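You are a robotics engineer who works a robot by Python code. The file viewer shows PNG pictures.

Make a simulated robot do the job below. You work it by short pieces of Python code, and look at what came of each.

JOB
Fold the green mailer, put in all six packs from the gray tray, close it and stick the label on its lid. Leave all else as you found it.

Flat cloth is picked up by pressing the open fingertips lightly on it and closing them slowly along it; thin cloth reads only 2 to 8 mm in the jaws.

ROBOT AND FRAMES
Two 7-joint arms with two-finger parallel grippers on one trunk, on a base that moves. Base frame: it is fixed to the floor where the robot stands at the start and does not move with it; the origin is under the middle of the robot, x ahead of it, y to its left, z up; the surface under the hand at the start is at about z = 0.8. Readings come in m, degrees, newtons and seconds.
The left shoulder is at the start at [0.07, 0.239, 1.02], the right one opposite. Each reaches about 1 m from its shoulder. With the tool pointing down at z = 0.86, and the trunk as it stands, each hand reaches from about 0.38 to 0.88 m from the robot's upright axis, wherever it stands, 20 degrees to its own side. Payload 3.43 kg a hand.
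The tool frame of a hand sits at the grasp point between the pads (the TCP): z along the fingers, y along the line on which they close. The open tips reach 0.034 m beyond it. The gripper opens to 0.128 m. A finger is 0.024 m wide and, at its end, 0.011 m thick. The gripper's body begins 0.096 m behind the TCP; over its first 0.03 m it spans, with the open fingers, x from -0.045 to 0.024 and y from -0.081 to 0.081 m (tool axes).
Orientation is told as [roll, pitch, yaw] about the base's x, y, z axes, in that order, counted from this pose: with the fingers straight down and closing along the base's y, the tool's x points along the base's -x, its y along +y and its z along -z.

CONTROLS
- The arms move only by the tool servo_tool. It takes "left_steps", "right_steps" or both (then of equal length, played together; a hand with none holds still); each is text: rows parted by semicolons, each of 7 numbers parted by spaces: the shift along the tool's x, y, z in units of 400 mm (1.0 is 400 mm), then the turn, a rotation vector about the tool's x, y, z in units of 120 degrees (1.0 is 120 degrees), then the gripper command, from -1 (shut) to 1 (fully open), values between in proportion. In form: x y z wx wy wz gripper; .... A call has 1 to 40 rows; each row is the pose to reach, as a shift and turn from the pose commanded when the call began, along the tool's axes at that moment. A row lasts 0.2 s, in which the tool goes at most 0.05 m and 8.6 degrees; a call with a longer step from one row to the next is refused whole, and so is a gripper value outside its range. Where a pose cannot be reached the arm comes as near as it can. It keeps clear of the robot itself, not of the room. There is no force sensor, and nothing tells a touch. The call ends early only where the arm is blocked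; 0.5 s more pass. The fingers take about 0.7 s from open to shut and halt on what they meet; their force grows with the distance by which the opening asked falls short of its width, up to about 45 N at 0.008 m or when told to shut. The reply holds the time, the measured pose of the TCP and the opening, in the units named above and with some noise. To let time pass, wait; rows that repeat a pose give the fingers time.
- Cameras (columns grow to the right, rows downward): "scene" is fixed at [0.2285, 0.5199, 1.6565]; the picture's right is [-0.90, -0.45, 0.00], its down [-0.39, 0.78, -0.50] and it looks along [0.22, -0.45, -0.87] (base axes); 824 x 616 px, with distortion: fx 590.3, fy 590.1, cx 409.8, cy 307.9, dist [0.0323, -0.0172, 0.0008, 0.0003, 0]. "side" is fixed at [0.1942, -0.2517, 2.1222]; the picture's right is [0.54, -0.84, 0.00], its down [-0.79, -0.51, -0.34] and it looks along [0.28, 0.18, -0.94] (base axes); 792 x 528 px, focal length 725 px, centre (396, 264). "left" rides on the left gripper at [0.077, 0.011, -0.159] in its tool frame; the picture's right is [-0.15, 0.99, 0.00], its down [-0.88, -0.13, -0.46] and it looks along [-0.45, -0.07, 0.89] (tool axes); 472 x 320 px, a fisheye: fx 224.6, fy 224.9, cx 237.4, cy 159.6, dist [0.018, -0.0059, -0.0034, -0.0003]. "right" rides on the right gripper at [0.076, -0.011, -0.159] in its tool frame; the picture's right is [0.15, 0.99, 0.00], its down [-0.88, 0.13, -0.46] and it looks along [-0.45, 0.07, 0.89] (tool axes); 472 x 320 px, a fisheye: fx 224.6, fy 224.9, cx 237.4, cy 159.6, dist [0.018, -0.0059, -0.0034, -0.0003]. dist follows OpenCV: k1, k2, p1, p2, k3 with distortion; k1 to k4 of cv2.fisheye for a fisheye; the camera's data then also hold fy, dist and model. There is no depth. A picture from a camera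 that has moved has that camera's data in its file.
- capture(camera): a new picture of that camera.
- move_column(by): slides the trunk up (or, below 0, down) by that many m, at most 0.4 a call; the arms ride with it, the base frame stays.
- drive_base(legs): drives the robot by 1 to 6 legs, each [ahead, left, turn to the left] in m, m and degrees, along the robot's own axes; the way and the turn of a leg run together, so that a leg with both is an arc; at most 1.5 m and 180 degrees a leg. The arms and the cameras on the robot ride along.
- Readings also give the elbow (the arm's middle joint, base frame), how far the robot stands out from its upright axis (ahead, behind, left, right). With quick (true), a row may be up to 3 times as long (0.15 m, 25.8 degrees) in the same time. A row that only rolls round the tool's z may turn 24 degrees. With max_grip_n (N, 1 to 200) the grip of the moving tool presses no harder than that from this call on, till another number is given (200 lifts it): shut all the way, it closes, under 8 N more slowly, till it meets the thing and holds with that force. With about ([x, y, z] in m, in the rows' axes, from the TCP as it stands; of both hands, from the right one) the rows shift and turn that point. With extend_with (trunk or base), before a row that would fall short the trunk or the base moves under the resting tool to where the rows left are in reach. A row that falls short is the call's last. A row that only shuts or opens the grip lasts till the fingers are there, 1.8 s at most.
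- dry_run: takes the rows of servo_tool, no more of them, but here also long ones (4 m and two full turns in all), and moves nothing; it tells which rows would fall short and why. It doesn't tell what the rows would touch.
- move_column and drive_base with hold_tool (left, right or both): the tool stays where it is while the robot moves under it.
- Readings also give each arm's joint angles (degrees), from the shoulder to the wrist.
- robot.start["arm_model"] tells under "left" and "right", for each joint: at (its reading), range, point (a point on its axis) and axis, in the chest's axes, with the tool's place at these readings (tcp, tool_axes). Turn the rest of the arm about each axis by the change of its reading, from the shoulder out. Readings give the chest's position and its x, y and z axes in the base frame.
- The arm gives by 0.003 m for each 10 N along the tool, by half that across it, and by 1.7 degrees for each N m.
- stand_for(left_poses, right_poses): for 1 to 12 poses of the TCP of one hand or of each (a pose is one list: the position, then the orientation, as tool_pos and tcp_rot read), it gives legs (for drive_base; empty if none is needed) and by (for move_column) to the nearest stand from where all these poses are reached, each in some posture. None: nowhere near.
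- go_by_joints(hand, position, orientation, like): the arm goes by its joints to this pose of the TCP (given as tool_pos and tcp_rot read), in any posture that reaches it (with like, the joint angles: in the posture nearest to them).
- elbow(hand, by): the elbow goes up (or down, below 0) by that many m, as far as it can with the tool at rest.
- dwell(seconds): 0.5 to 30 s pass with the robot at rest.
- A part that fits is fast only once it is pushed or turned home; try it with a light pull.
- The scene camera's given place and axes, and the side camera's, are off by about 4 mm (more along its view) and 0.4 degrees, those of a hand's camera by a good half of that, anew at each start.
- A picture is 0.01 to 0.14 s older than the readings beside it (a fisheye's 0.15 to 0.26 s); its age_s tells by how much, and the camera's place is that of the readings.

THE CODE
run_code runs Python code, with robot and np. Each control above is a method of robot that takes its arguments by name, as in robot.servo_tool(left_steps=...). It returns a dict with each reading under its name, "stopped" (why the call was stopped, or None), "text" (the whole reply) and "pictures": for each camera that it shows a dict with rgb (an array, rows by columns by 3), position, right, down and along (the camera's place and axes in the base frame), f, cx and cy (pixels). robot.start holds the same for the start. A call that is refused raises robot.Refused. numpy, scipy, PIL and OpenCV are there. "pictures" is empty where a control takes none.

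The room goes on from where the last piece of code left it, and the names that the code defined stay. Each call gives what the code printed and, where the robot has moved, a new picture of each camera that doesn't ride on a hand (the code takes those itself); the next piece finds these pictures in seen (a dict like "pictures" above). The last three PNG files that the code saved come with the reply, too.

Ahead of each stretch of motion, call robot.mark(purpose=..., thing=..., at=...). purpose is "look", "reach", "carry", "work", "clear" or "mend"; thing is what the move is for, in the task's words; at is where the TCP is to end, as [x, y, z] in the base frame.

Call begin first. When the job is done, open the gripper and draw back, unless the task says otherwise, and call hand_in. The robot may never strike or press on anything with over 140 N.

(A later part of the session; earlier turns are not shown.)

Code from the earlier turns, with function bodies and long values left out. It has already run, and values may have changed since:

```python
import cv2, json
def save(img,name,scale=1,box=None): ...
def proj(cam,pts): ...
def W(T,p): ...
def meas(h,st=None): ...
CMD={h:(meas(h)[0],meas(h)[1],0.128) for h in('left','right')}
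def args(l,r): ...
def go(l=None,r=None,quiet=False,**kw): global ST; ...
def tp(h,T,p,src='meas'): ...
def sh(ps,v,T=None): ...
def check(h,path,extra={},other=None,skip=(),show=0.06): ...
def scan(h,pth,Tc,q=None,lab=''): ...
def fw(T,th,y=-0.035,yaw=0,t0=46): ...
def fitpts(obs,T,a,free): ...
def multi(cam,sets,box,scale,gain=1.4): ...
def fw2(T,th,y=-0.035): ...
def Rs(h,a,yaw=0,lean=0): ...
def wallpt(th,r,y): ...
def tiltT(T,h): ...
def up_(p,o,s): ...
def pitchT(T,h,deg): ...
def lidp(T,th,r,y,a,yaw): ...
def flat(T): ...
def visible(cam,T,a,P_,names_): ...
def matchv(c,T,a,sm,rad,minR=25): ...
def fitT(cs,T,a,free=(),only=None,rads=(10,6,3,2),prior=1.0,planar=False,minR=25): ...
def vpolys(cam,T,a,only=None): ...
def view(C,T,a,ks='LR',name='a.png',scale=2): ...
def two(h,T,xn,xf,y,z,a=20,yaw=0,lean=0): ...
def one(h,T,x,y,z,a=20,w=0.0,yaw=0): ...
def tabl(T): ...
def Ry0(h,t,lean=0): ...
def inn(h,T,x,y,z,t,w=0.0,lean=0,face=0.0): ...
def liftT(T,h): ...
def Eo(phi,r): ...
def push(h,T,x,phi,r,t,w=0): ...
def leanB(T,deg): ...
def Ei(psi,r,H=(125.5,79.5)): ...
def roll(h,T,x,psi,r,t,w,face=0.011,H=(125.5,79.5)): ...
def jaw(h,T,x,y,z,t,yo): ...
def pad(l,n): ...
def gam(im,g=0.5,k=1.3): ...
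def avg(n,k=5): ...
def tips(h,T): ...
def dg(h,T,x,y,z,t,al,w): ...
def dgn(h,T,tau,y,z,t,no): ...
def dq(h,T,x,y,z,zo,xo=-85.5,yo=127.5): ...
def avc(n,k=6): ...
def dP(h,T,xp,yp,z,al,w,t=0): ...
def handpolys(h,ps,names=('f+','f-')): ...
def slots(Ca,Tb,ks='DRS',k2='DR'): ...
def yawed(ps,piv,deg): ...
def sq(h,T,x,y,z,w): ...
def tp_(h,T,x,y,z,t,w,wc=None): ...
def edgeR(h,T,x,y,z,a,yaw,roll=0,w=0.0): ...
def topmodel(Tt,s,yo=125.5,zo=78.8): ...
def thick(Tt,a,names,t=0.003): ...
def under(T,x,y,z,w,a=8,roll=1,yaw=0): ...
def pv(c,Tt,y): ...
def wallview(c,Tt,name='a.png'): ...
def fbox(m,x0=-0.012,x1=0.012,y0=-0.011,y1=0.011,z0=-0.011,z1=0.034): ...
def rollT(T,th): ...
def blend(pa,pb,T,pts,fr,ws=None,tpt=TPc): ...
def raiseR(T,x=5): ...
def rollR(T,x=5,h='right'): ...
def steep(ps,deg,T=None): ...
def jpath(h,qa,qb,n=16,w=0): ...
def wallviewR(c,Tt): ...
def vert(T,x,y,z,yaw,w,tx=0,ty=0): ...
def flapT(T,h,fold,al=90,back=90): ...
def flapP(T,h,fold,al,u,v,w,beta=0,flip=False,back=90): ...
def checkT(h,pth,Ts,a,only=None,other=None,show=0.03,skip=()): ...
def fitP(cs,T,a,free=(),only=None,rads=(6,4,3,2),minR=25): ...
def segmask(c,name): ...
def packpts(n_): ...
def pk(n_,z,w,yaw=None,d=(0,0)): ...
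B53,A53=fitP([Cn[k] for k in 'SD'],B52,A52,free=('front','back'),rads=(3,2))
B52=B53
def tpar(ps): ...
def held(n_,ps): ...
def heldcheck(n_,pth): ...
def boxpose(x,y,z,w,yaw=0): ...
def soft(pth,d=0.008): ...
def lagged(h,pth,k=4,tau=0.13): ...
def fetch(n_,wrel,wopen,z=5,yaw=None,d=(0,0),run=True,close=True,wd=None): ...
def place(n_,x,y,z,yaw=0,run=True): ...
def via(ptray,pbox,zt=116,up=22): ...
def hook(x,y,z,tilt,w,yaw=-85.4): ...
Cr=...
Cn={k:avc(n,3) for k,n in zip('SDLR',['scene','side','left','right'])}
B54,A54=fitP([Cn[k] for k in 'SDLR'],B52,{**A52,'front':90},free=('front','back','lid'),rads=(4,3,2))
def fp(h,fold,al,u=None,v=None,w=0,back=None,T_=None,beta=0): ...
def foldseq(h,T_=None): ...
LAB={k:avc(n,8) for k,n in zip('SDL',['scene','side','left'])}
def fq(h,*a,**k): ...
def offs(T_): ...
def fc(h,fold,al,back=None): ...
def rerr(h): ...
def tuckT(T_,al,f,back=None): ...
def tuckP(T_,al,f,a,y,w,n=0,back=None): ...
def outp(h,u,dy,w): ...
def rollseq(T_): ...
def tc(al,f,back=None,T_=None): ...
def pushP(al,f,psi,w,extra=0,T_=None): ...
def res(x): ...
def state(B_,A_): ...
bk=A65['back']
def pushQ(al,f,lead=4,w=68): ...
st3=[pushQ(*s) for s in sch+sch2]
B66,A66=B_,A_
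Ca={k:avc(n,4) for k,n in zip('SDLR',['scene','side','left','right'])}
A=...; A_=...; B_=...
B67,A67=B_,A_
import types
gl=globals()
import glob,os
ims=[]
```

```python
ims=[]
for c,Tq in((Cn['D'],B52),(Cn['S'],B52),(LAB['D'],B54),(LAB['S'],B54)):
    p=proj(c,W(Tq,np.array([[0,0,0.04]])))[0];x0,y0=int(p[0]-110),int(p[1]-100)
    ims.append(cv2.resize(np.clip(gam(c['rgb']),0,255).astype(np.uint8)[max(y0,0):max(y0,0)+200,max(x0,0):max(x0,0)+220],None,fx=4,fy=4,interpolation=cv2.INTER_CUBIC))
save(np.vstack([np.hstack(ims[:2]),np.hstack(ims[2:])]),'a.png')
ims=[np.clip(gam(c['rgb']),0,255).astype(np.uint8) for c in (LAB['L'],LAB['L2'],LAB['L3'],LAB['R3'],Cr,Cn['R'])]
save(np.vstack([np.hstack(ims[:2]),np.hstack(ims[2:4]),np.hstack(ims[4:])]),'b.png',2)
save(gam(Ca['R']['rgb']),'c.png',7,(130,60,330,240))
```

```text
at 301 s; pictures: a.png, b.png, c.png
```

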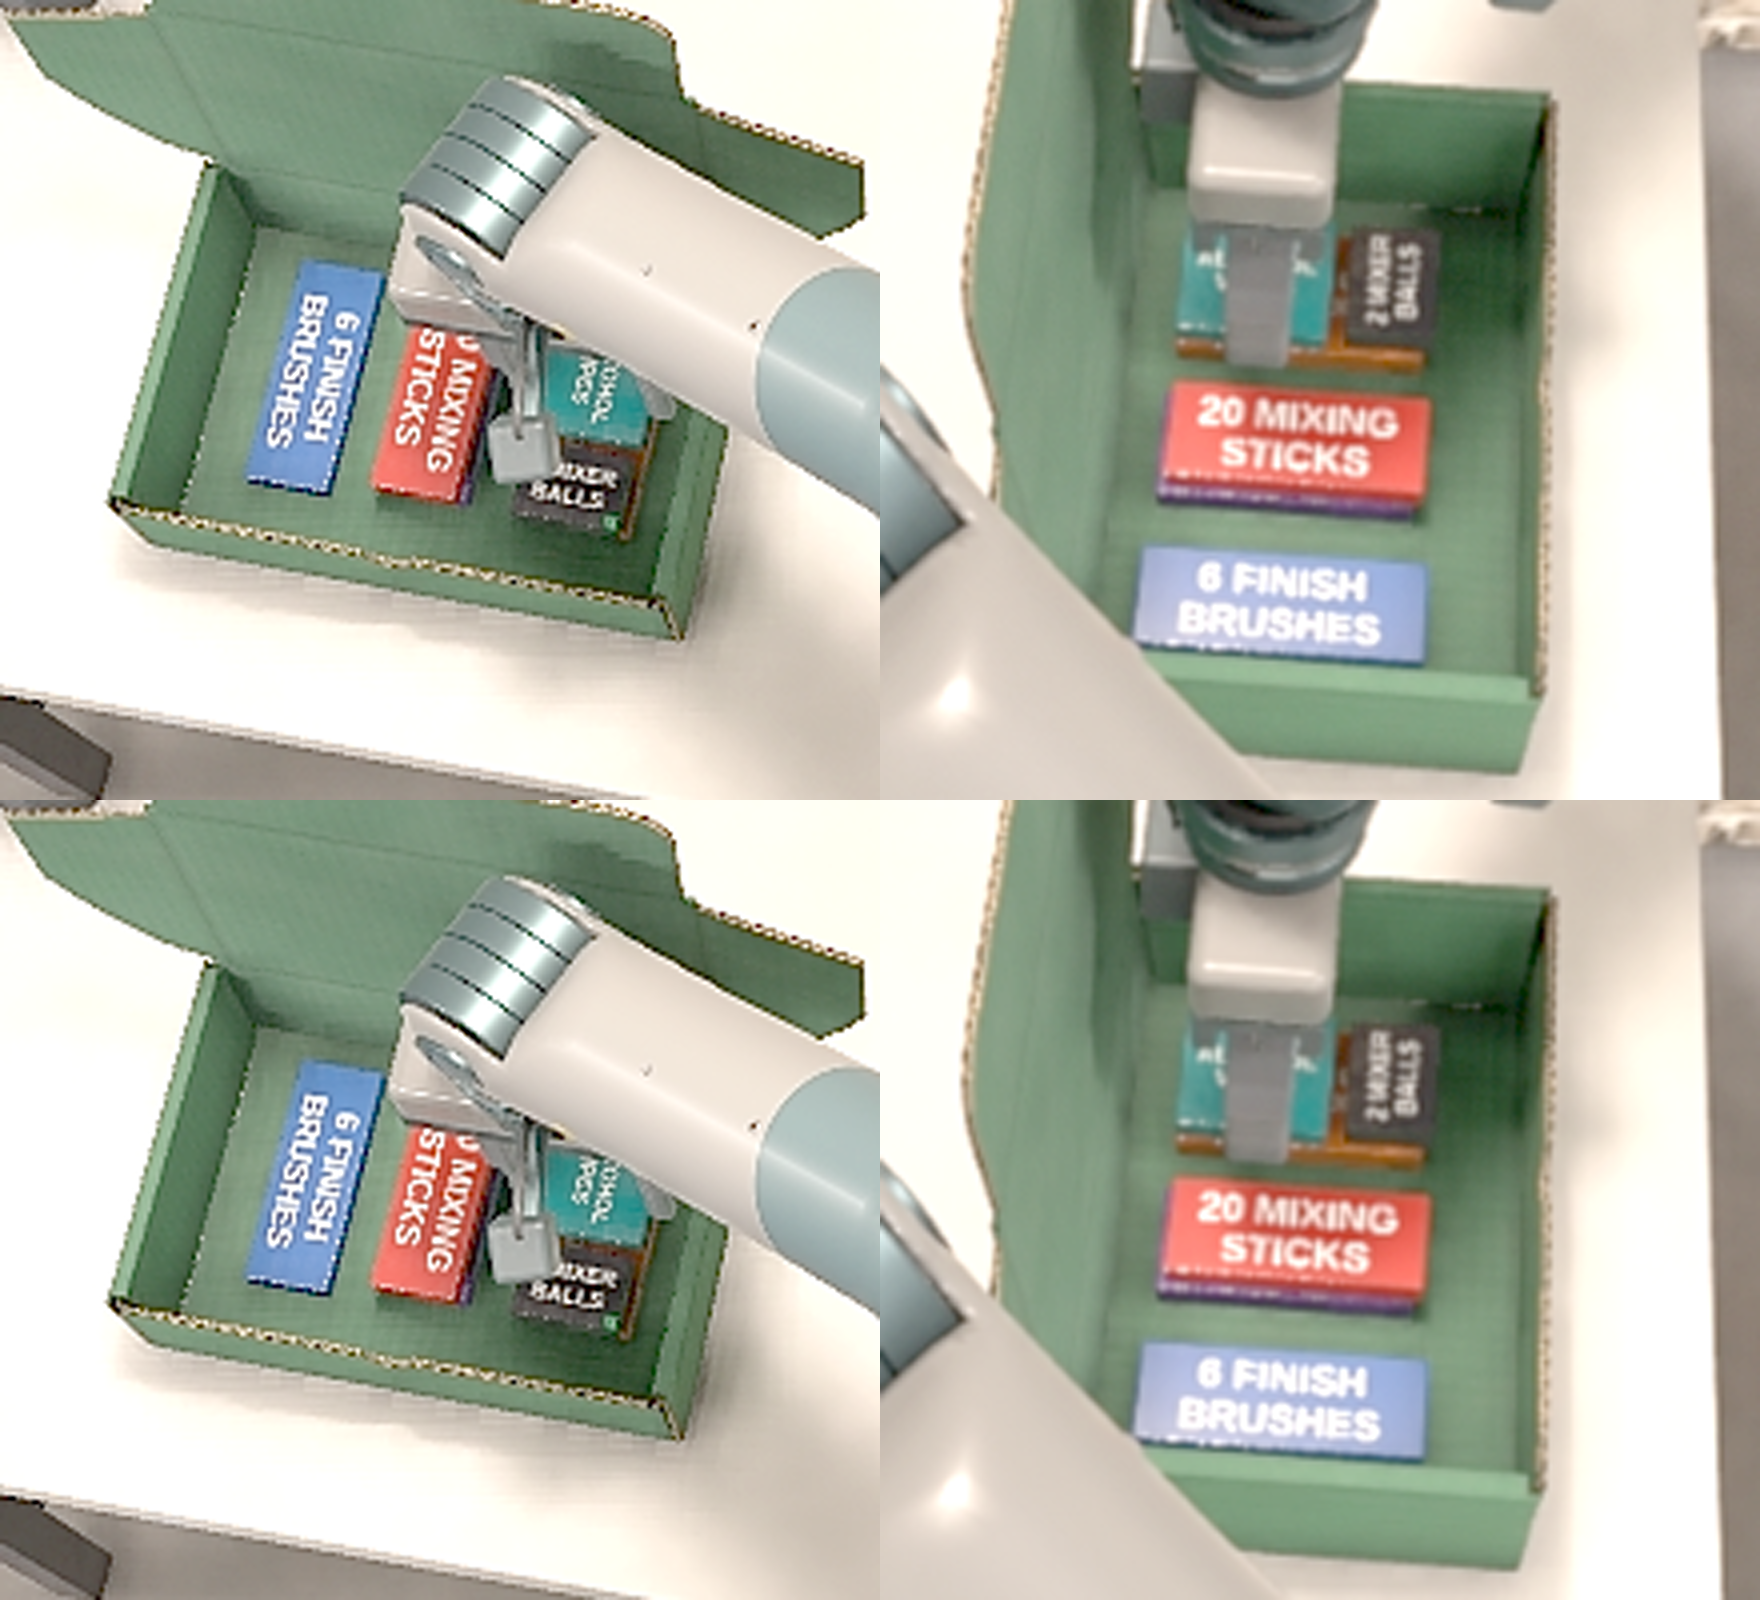

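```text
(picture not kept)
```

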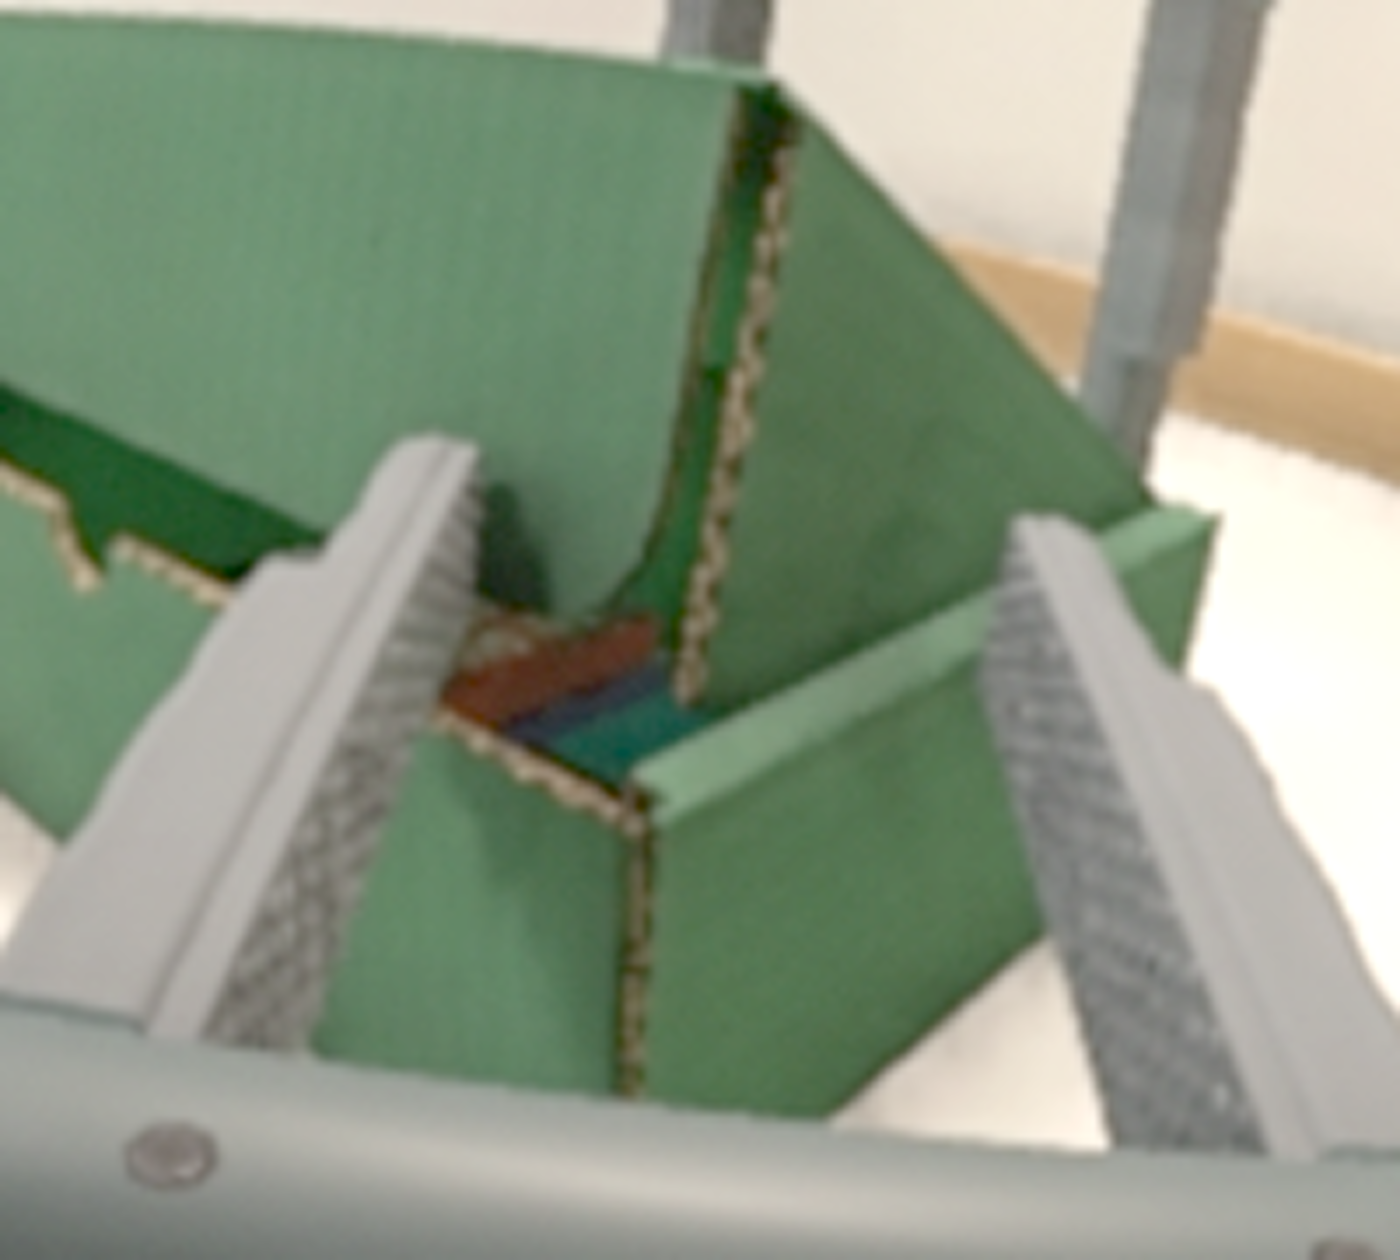

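```python
T=B67
w=CMD['left'][2]/2
for s in (1,-1):
    print([tp('left',T,(a,s*(w+b),0.034)) for a in (0.012,-0.012) for b in (0,0.011)])
print(np.round(T[:3,:3].T@CMD['left'][1],2))
print(np.round(T[:3,:3].T@CMD['right'][1],2))
```

```text
[array([87. , 20.9, 57.1]), array([87.4, 31.9, 57.1]), array([110.9,  20. ,  55.5]), array([111.3,  31. ,  55.4])]
[array([ 83.1, -89. ,  57.5]), array([  82.7, -100. ,   57.5]), array([107. , -89.9,  55.8]), array([ 106.7, -100.9,   55.9])]
[[-1.    0.04 -0.07]
 [ 0.04  1.    0.  ]
 [ 0.07  0.   -1.  ]]
[[ 0.03  0.62  0.78]
 [-0.04 -0.78  0.63]
 [ 1.   -0.05  0.01]]
at 301 s; pictures: none, as the robot has not moved
```

```python
p1=sh(CMD['left'],(0.003,0,0.004),T);p2=sh(CMD['left'],(0.004,0,0.012),T)
robot.mark(purpose='reach',thing='lid of the green mailer',at=[float(v) for v in p2[0]])
go([p1,p2],None)
Ca={k:avc(n,4) for k,n in zip('SDLR',['scene','side','left','right'])}
B68,A68=fitP(list(Ca.values()),B67,A67,free=('lid','tuck'),rads=(3,2,2))
state(B68,A68)
for s in (1,-1):
    print([tp('left',B68,(a,s*(w+b),0.034)) for a in (0.012,) for b in (0,0.011)])
view(Ca,B68,A68,'LR','b.png',3)
```

```text
left pos [0.504  0.1546 0.9046] err mm(box) [ 1.7  0.9 -0. ] rot err [-0.2  -0.02  0.21] w 0.1101 q [ 84.  -4. -89.  40.  88. -89.  45.] elb [0.1884, 0.2543, 1.1664]
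right pos [ 0.3864 -0.0088  0.895 ] err mm(box) [ 1.   0.4 -0.1] rot err [0.12 0.11 0.14] w 0.068 q [  66.   54. -117.  119.  -73.  -47.  -43.] elb [0.3174, -0.5046, 1.0865]
t 302.0 chest [-0.1897, -0.1018, 1.2083]
fitP [2.7 1.2 0.5] {'lid': 58.1, 'tuck': 107.8} [146, 247, 113, 191] 0.52 (array([157.2, -22.9,   2.2]), 3.7)
alpha 31.5 f 107.8 upper [ 57.5 -82.2  -3.3] lower [ 80.9 -81.2   1.8] tuck tip [-72.5   0.   91.8]
[array([89.9, 19.5, 68.8]), array([90.4, 30.4, 68.8])]
[array([ 84.7, -90.4,  69.2]), array([  84.1, -101.4,   69.2])]
at 302 s; pictures: scene, side, b.png
```

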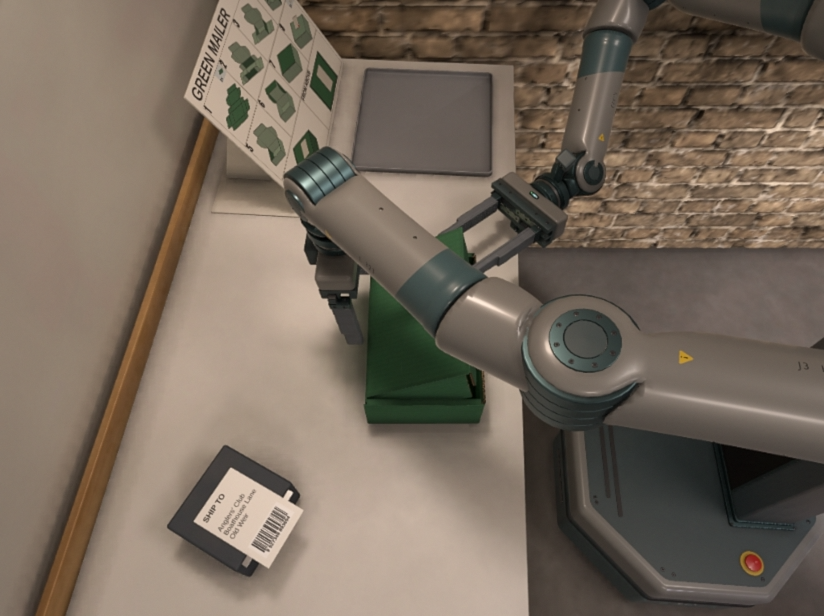

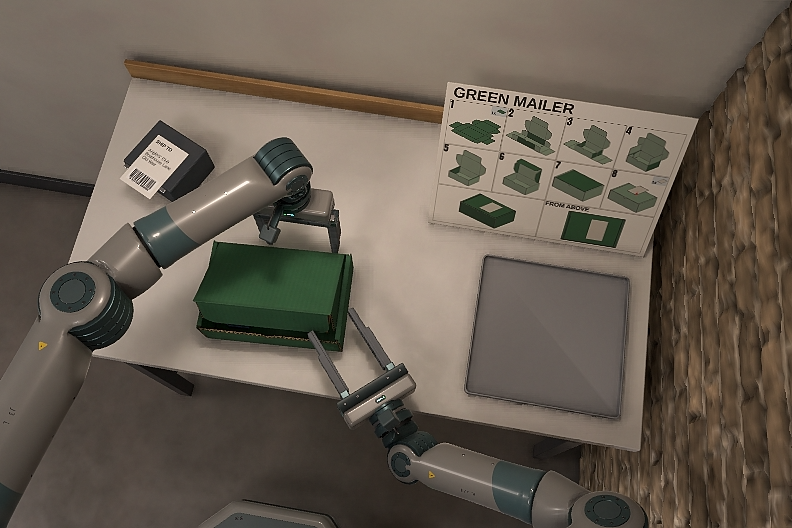

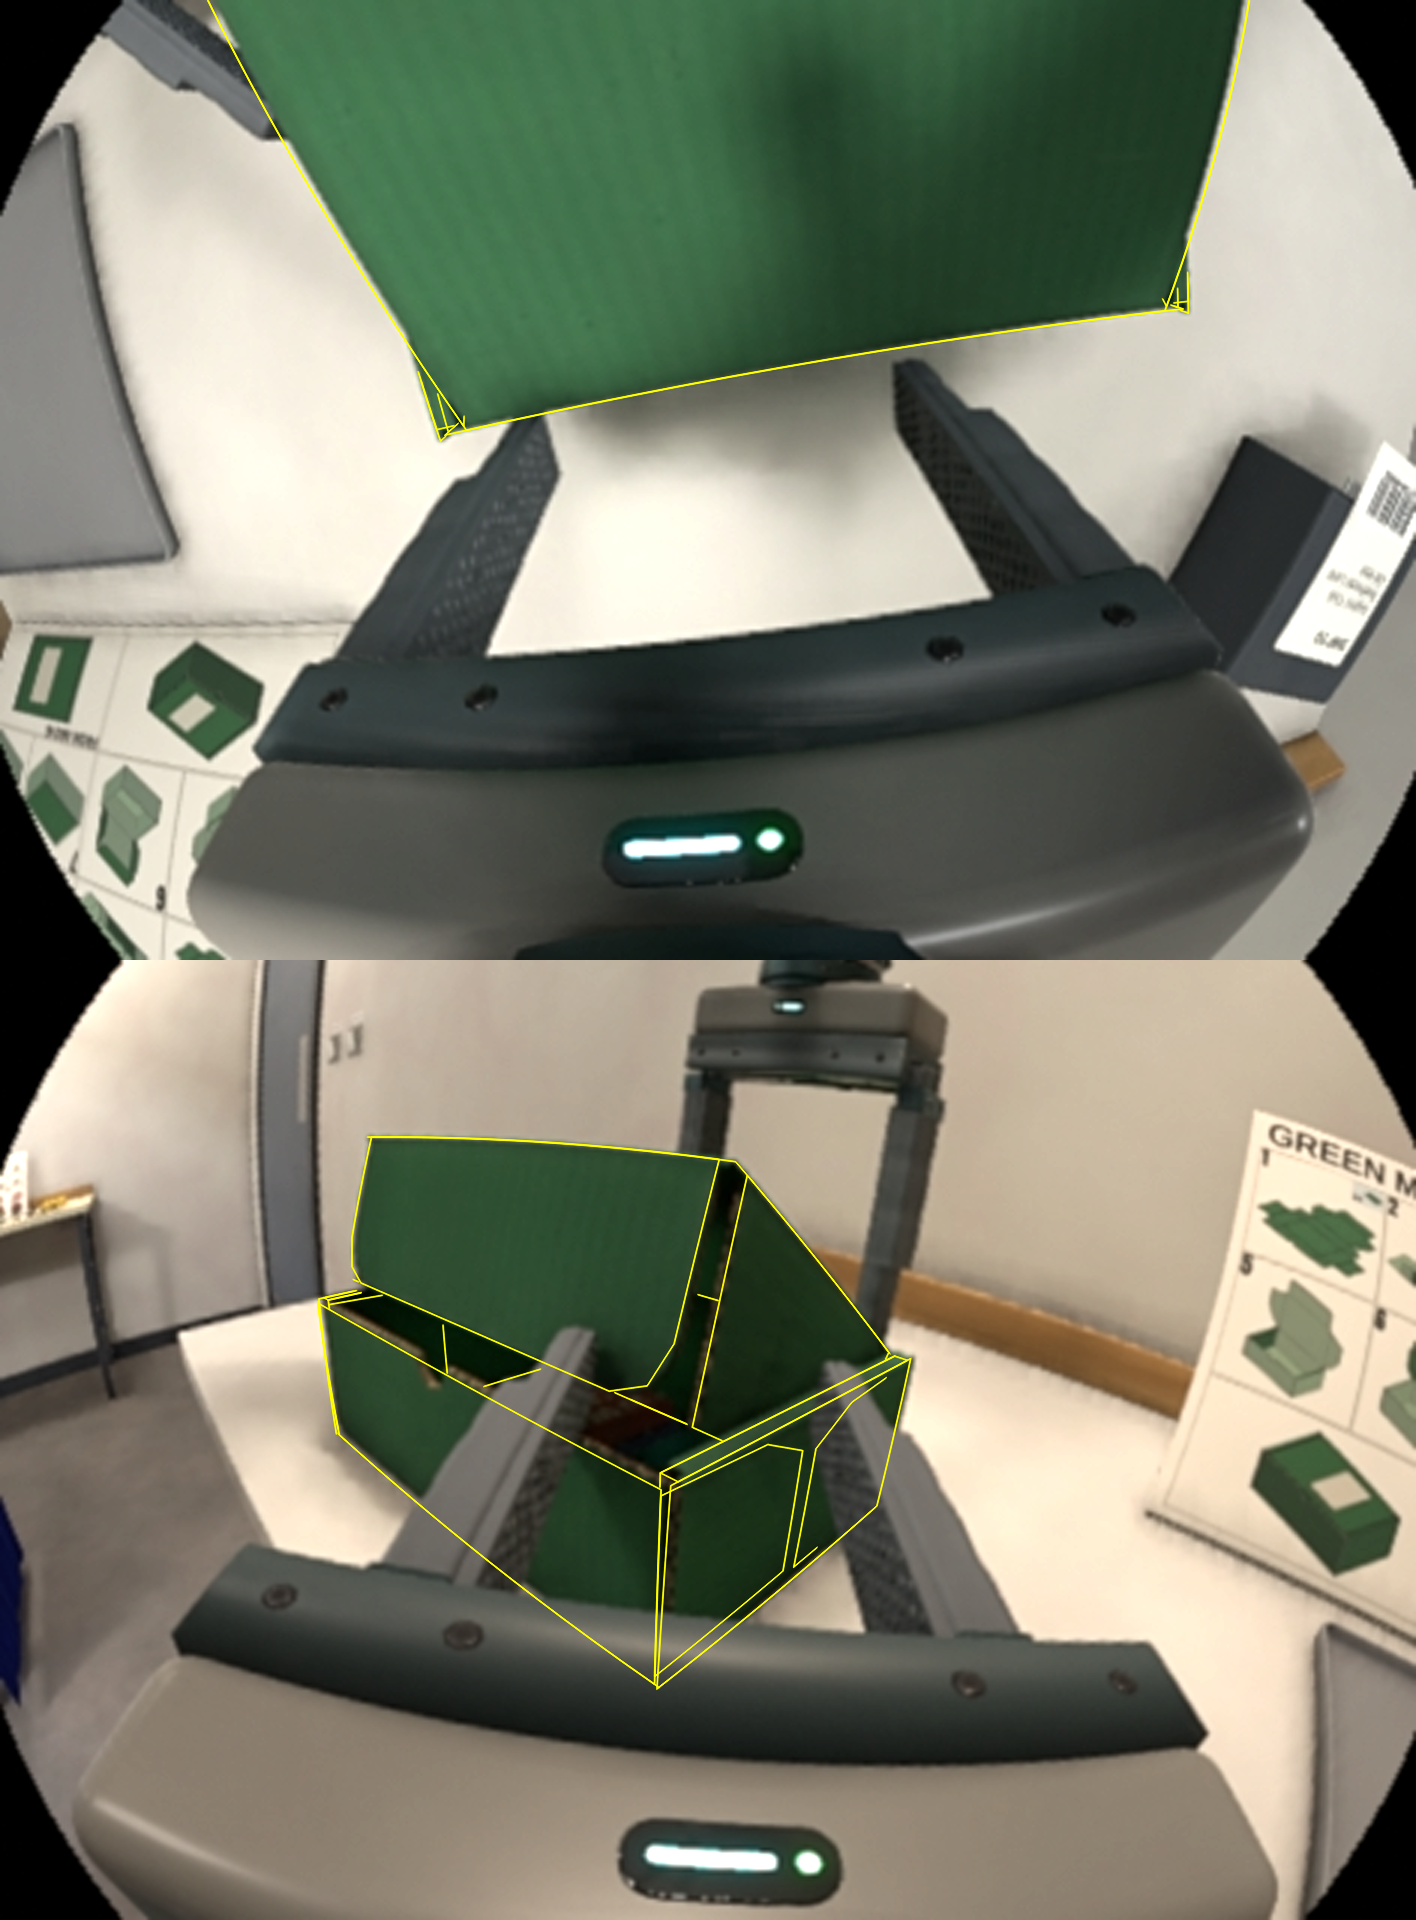

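```python
T=B68;RL=CMD['left'][1];wL_=CMD['left'][2];cL=np.array([0.012,-(wL_/2+0.006),0.034])
EL=0.6*(CMD['left'][0]-meas('left')[0])
y0=tp('left',T,cL)[1];print(tp('left',T,cL),EL)
def Lc_(x,z): return (W(T,np.array([x,y0,z])/1000)-RL@cL+EL,RL,wL_)
def lidpt(al,u,n=1.4):
    a=np.radians(al);return (82-u*np.cos(a)+n*np.sin(a),78.3+u*np.sin(a)+n*np.cos(a))
pts=[(82.5,75),(80,80.5),lidpt(31.5,14,0.6),lidpt(31.5,32,0.6),lidpt(31.3,52,0.6),lidpt(30.8,70,0.6),lidpt(29.8,80,0.6)]
print(np.round(pts,1))
pl=[Lc_(*p) for p in pts]
d=robot.dry_run(**args(pl,None));print(d['text'][:200])
check('left',pl,other=[CMD['right']])
robot.mark(purpose='work',thing='lid of the green mailer',at=[float(v) for v in pl[-1][0]])
go(pl,None)
Ca={k:avc(n,4) for k,n in zip('SDLR',['scene','side','left','right'])}
B69,A69=fitP(list(Ca.values()),B68,A68,free=('lid','tuck'),rads=(5,3,2,2))
state(B69,A69);print(tp('left',B69,cL))
view(Ca,B69,A69,'LR','b.png',3)
save(multi(Ca['D'],[vpolys(Ca['D'],B69,A69)],(170,210,420,400),4),'d.png')
```

```text
[ 84.4 -96.4  69.2] [-0.0008 -0.0008  0.    ]
[[ 82.5  75. ]
 [ 80.   80.5]
 [ 70.4  86.1]
 [ 55.   95.5]
 [ 37.9 105.8]
 [ 22.2 114.7]
 [ 12.9 118.6]]
every row is in reach
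left {'other': (0.0557, 'f-', 6)}
left pos [0.439  0.1245 0.9563] err mm(box) [0.4 2.9 2.1] rot err [-0.28 -0.22  0.42] w 0.1101 q [ 88.   5. -88.  68.  91. -92.  64.] elb [0.1667, 0.3209, 1.1914]
right pos [ 0.3864 -0.0086  0.8946] err mm(box) [ 1.   0.6 -0.5] rot err [0.04 0.05 0.34] w 0.068 q [  66.   54. -117.  119.  -73.  -47.  -43.] elb [0.3174, -0.5046, 1.0865]
t 304.0 chest [-0.1897, -0.1015, 1.2078]
fitP [-6.2 -0.6 -0.7] {'lid': 55.0, 'tuck': 113.5} [116, 207, 75, 201] 0.67 (array([151.1, -23.9,   2.2]), 3.0)
alpha 34.6 f 113.5 upper [ 64.2 -82.2  -2. ] lower [ 87.9 -81.2   2. ] tuck tip [-64.6   0.   98.2]
[ 20.5 -93.4 121. ]
at 304 s; pictures: scene, side, b.png, d.png
```

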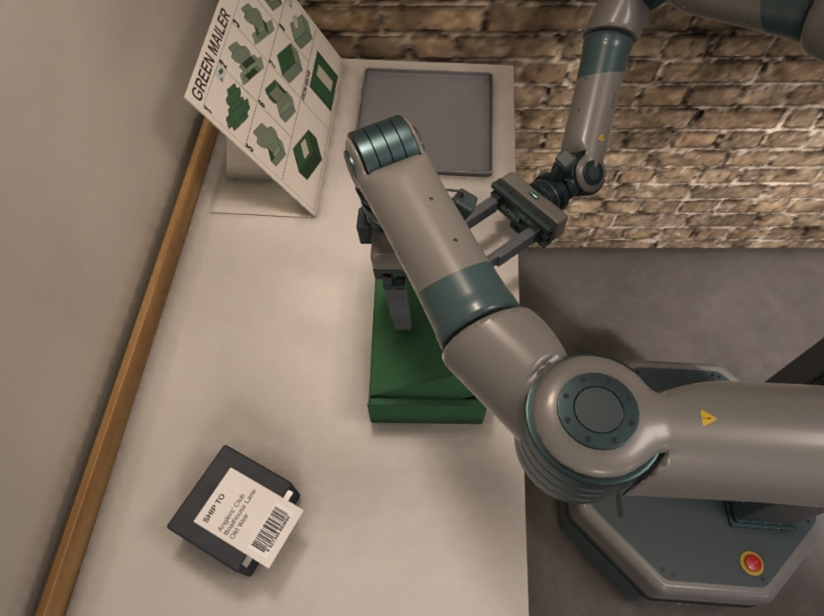

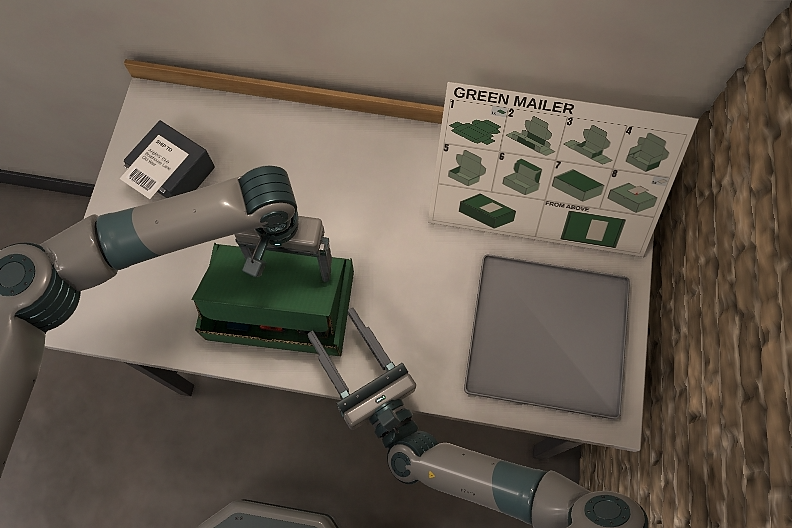

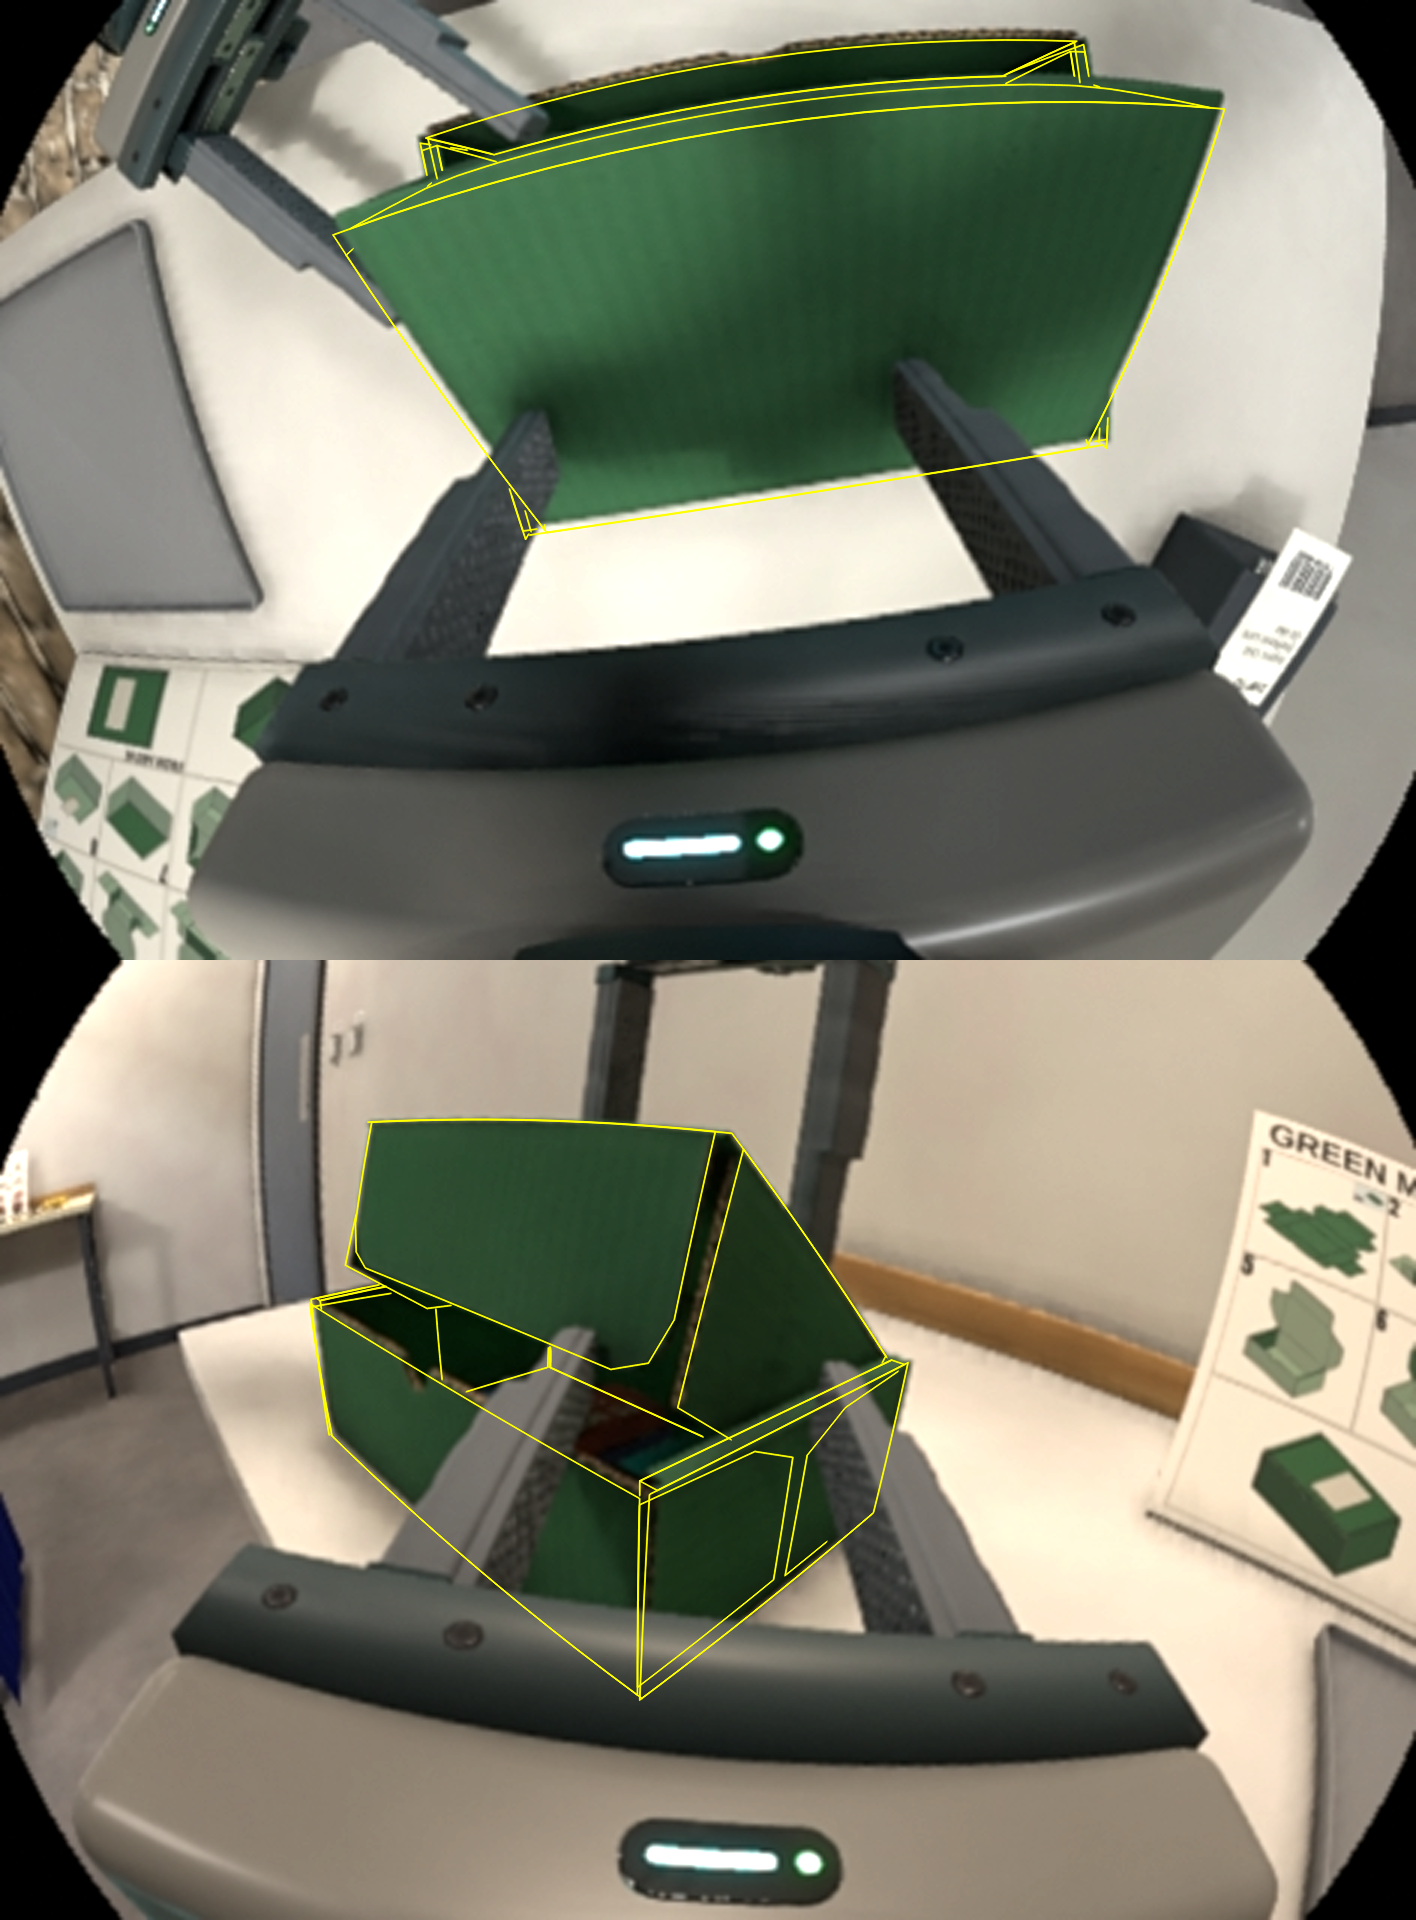

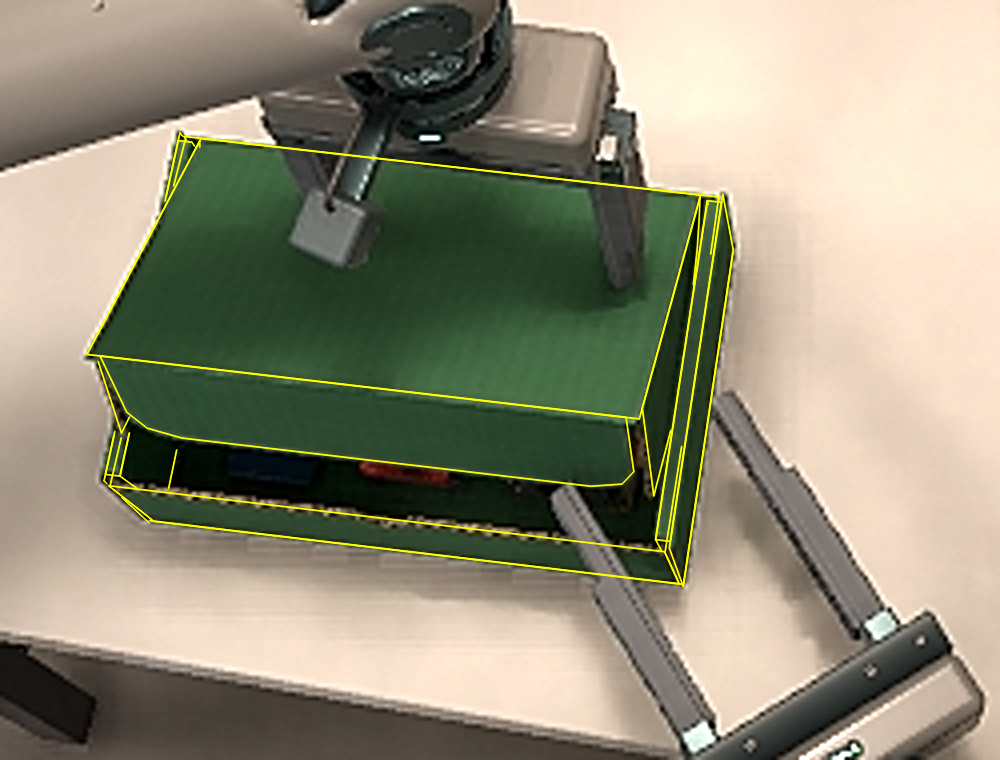

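```python
T=B69
EL=(CMD['left'][0]-meas('left')[0])
c0=tp('left',T,cL);y0=c0[1];u0=np.hypot(c0[0]-82,c0[2]-78.3);a0=np.degrees(np.arctan2(c0[2]-78.3,82-c0[0]));print(c0,u0,a0)
wR_=CMD['right'][2];cR=np.array([0.012,-wR_/2,0.034]);r0=tp('right',T,cR);print(r0)
def tuckx(al,f,z):
    Ft=tuckT(np.eye(4),al,f);p=W(Ft,np.array([[0,0,-0.002],[0.072,0,-0.002]]))*1000
    return p[0,0]+(p[1,0]-p[0,0])*(z-p[0,2])/(p[1,2]-p[0,2]),p[1]
x00=tuckx(34.6,113.5,r0[2])[0]
pl=[];pr=[]
for al,f in[(33,113.5),(30,113),(26.5,112),(23,110),(20,108),(18,106)]:
    a=np.radians(a0+al-34.6);pl.append(Lc_(82-u0*np.cos(a),78.3+u0*np.sin(a)))
    x,tip=tuckx(al,f,r0[2]);pr.append(sh(CMD['right'],((x-x00)/1000,0,0),T));print(al,f,round(x-x00,1),np.round(tip,1))
d=robot.dry_run(**args(pl,pr));print(d['text'][:200])
check('left',pl,other=pr)
robot.mark(purpose='work',thing='lid of the green mailer',at=[float(v) for v in pl[-1][0]])
go(pl,pr)
Ca={k:avc(n,4) for k,n in zip('SDLR',['scene','side','left','right'])}
A=dict(A69);A['lid']=180-bk-19;A['tuck']=106
B70,A70=fitP(list(Ca.values()),B69,A,free=('lid','tuck'),rads=(5,3,2,2))
state(B70,A70);print(tp('left',B70,cL))
view(Ca,B70,A70,'LR','b.png',3)
save(gam(Ca['D']['rgb']),'d.png',5,(170,210,420,400))
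```

```text
[ 20.5 -93.4 121. ] 74.8701542672379 34.77259329419992
[-63.7 -82.2 105.9]
33 113.5 -0.0 [-65.7   0.   94.2]
30 113 -0.9 [-67.    0.   86.6]
26.5 112 -2.5 [-68.4   0.   77.6]
23 110 -5.0 [-70.6   0.   68.6]
20 108 -7.1 [-72.4   0.   60.8]
18 106 -8.8 [-74.2   0.   55.5]
every row is in reach
left {'other': (0.052, 'f-', 2)}
left pos [0.4314 0.1191 0.9406] err mm(box) [0.4 1.6 5.5] rot err [-0.49 -0.14  0.33] w 0.1097 q [ 86.   6. -88.  70.  90. -91.  65.] elb [0.164, 0.3253, 1.1824]
right pos [ 0.3782 -0.0129  0.8953] err mm(box) [0.6 0.2 0.2] rot err [-0.12  0.08  0.35] w 0.068 q [  66.   55. -117.  120.  -73.  -47.  -44.] elb [0.3151, -0.5073, 1.0784]
t 305.5 chest [-0.1907, -0.1029, 1.206]
fitP [ 0.5  0.3 -0.3] {'lid': 69.1, 'tuck': 102.2} [119, 202, 96, 108] 0.49 (array([151.5, -23.5,   2.2]), 2.7)
alpha 20.5 f 102.2 upper [ 28.1 -83.1  -1.6] lower [ 51.9 -82.2   1.2] tuck tip [-79.2   0.   63. ]
[ 11.1 -95.4 105.5]
at 306 s; pictures: scene, side, b.png, d.png
```

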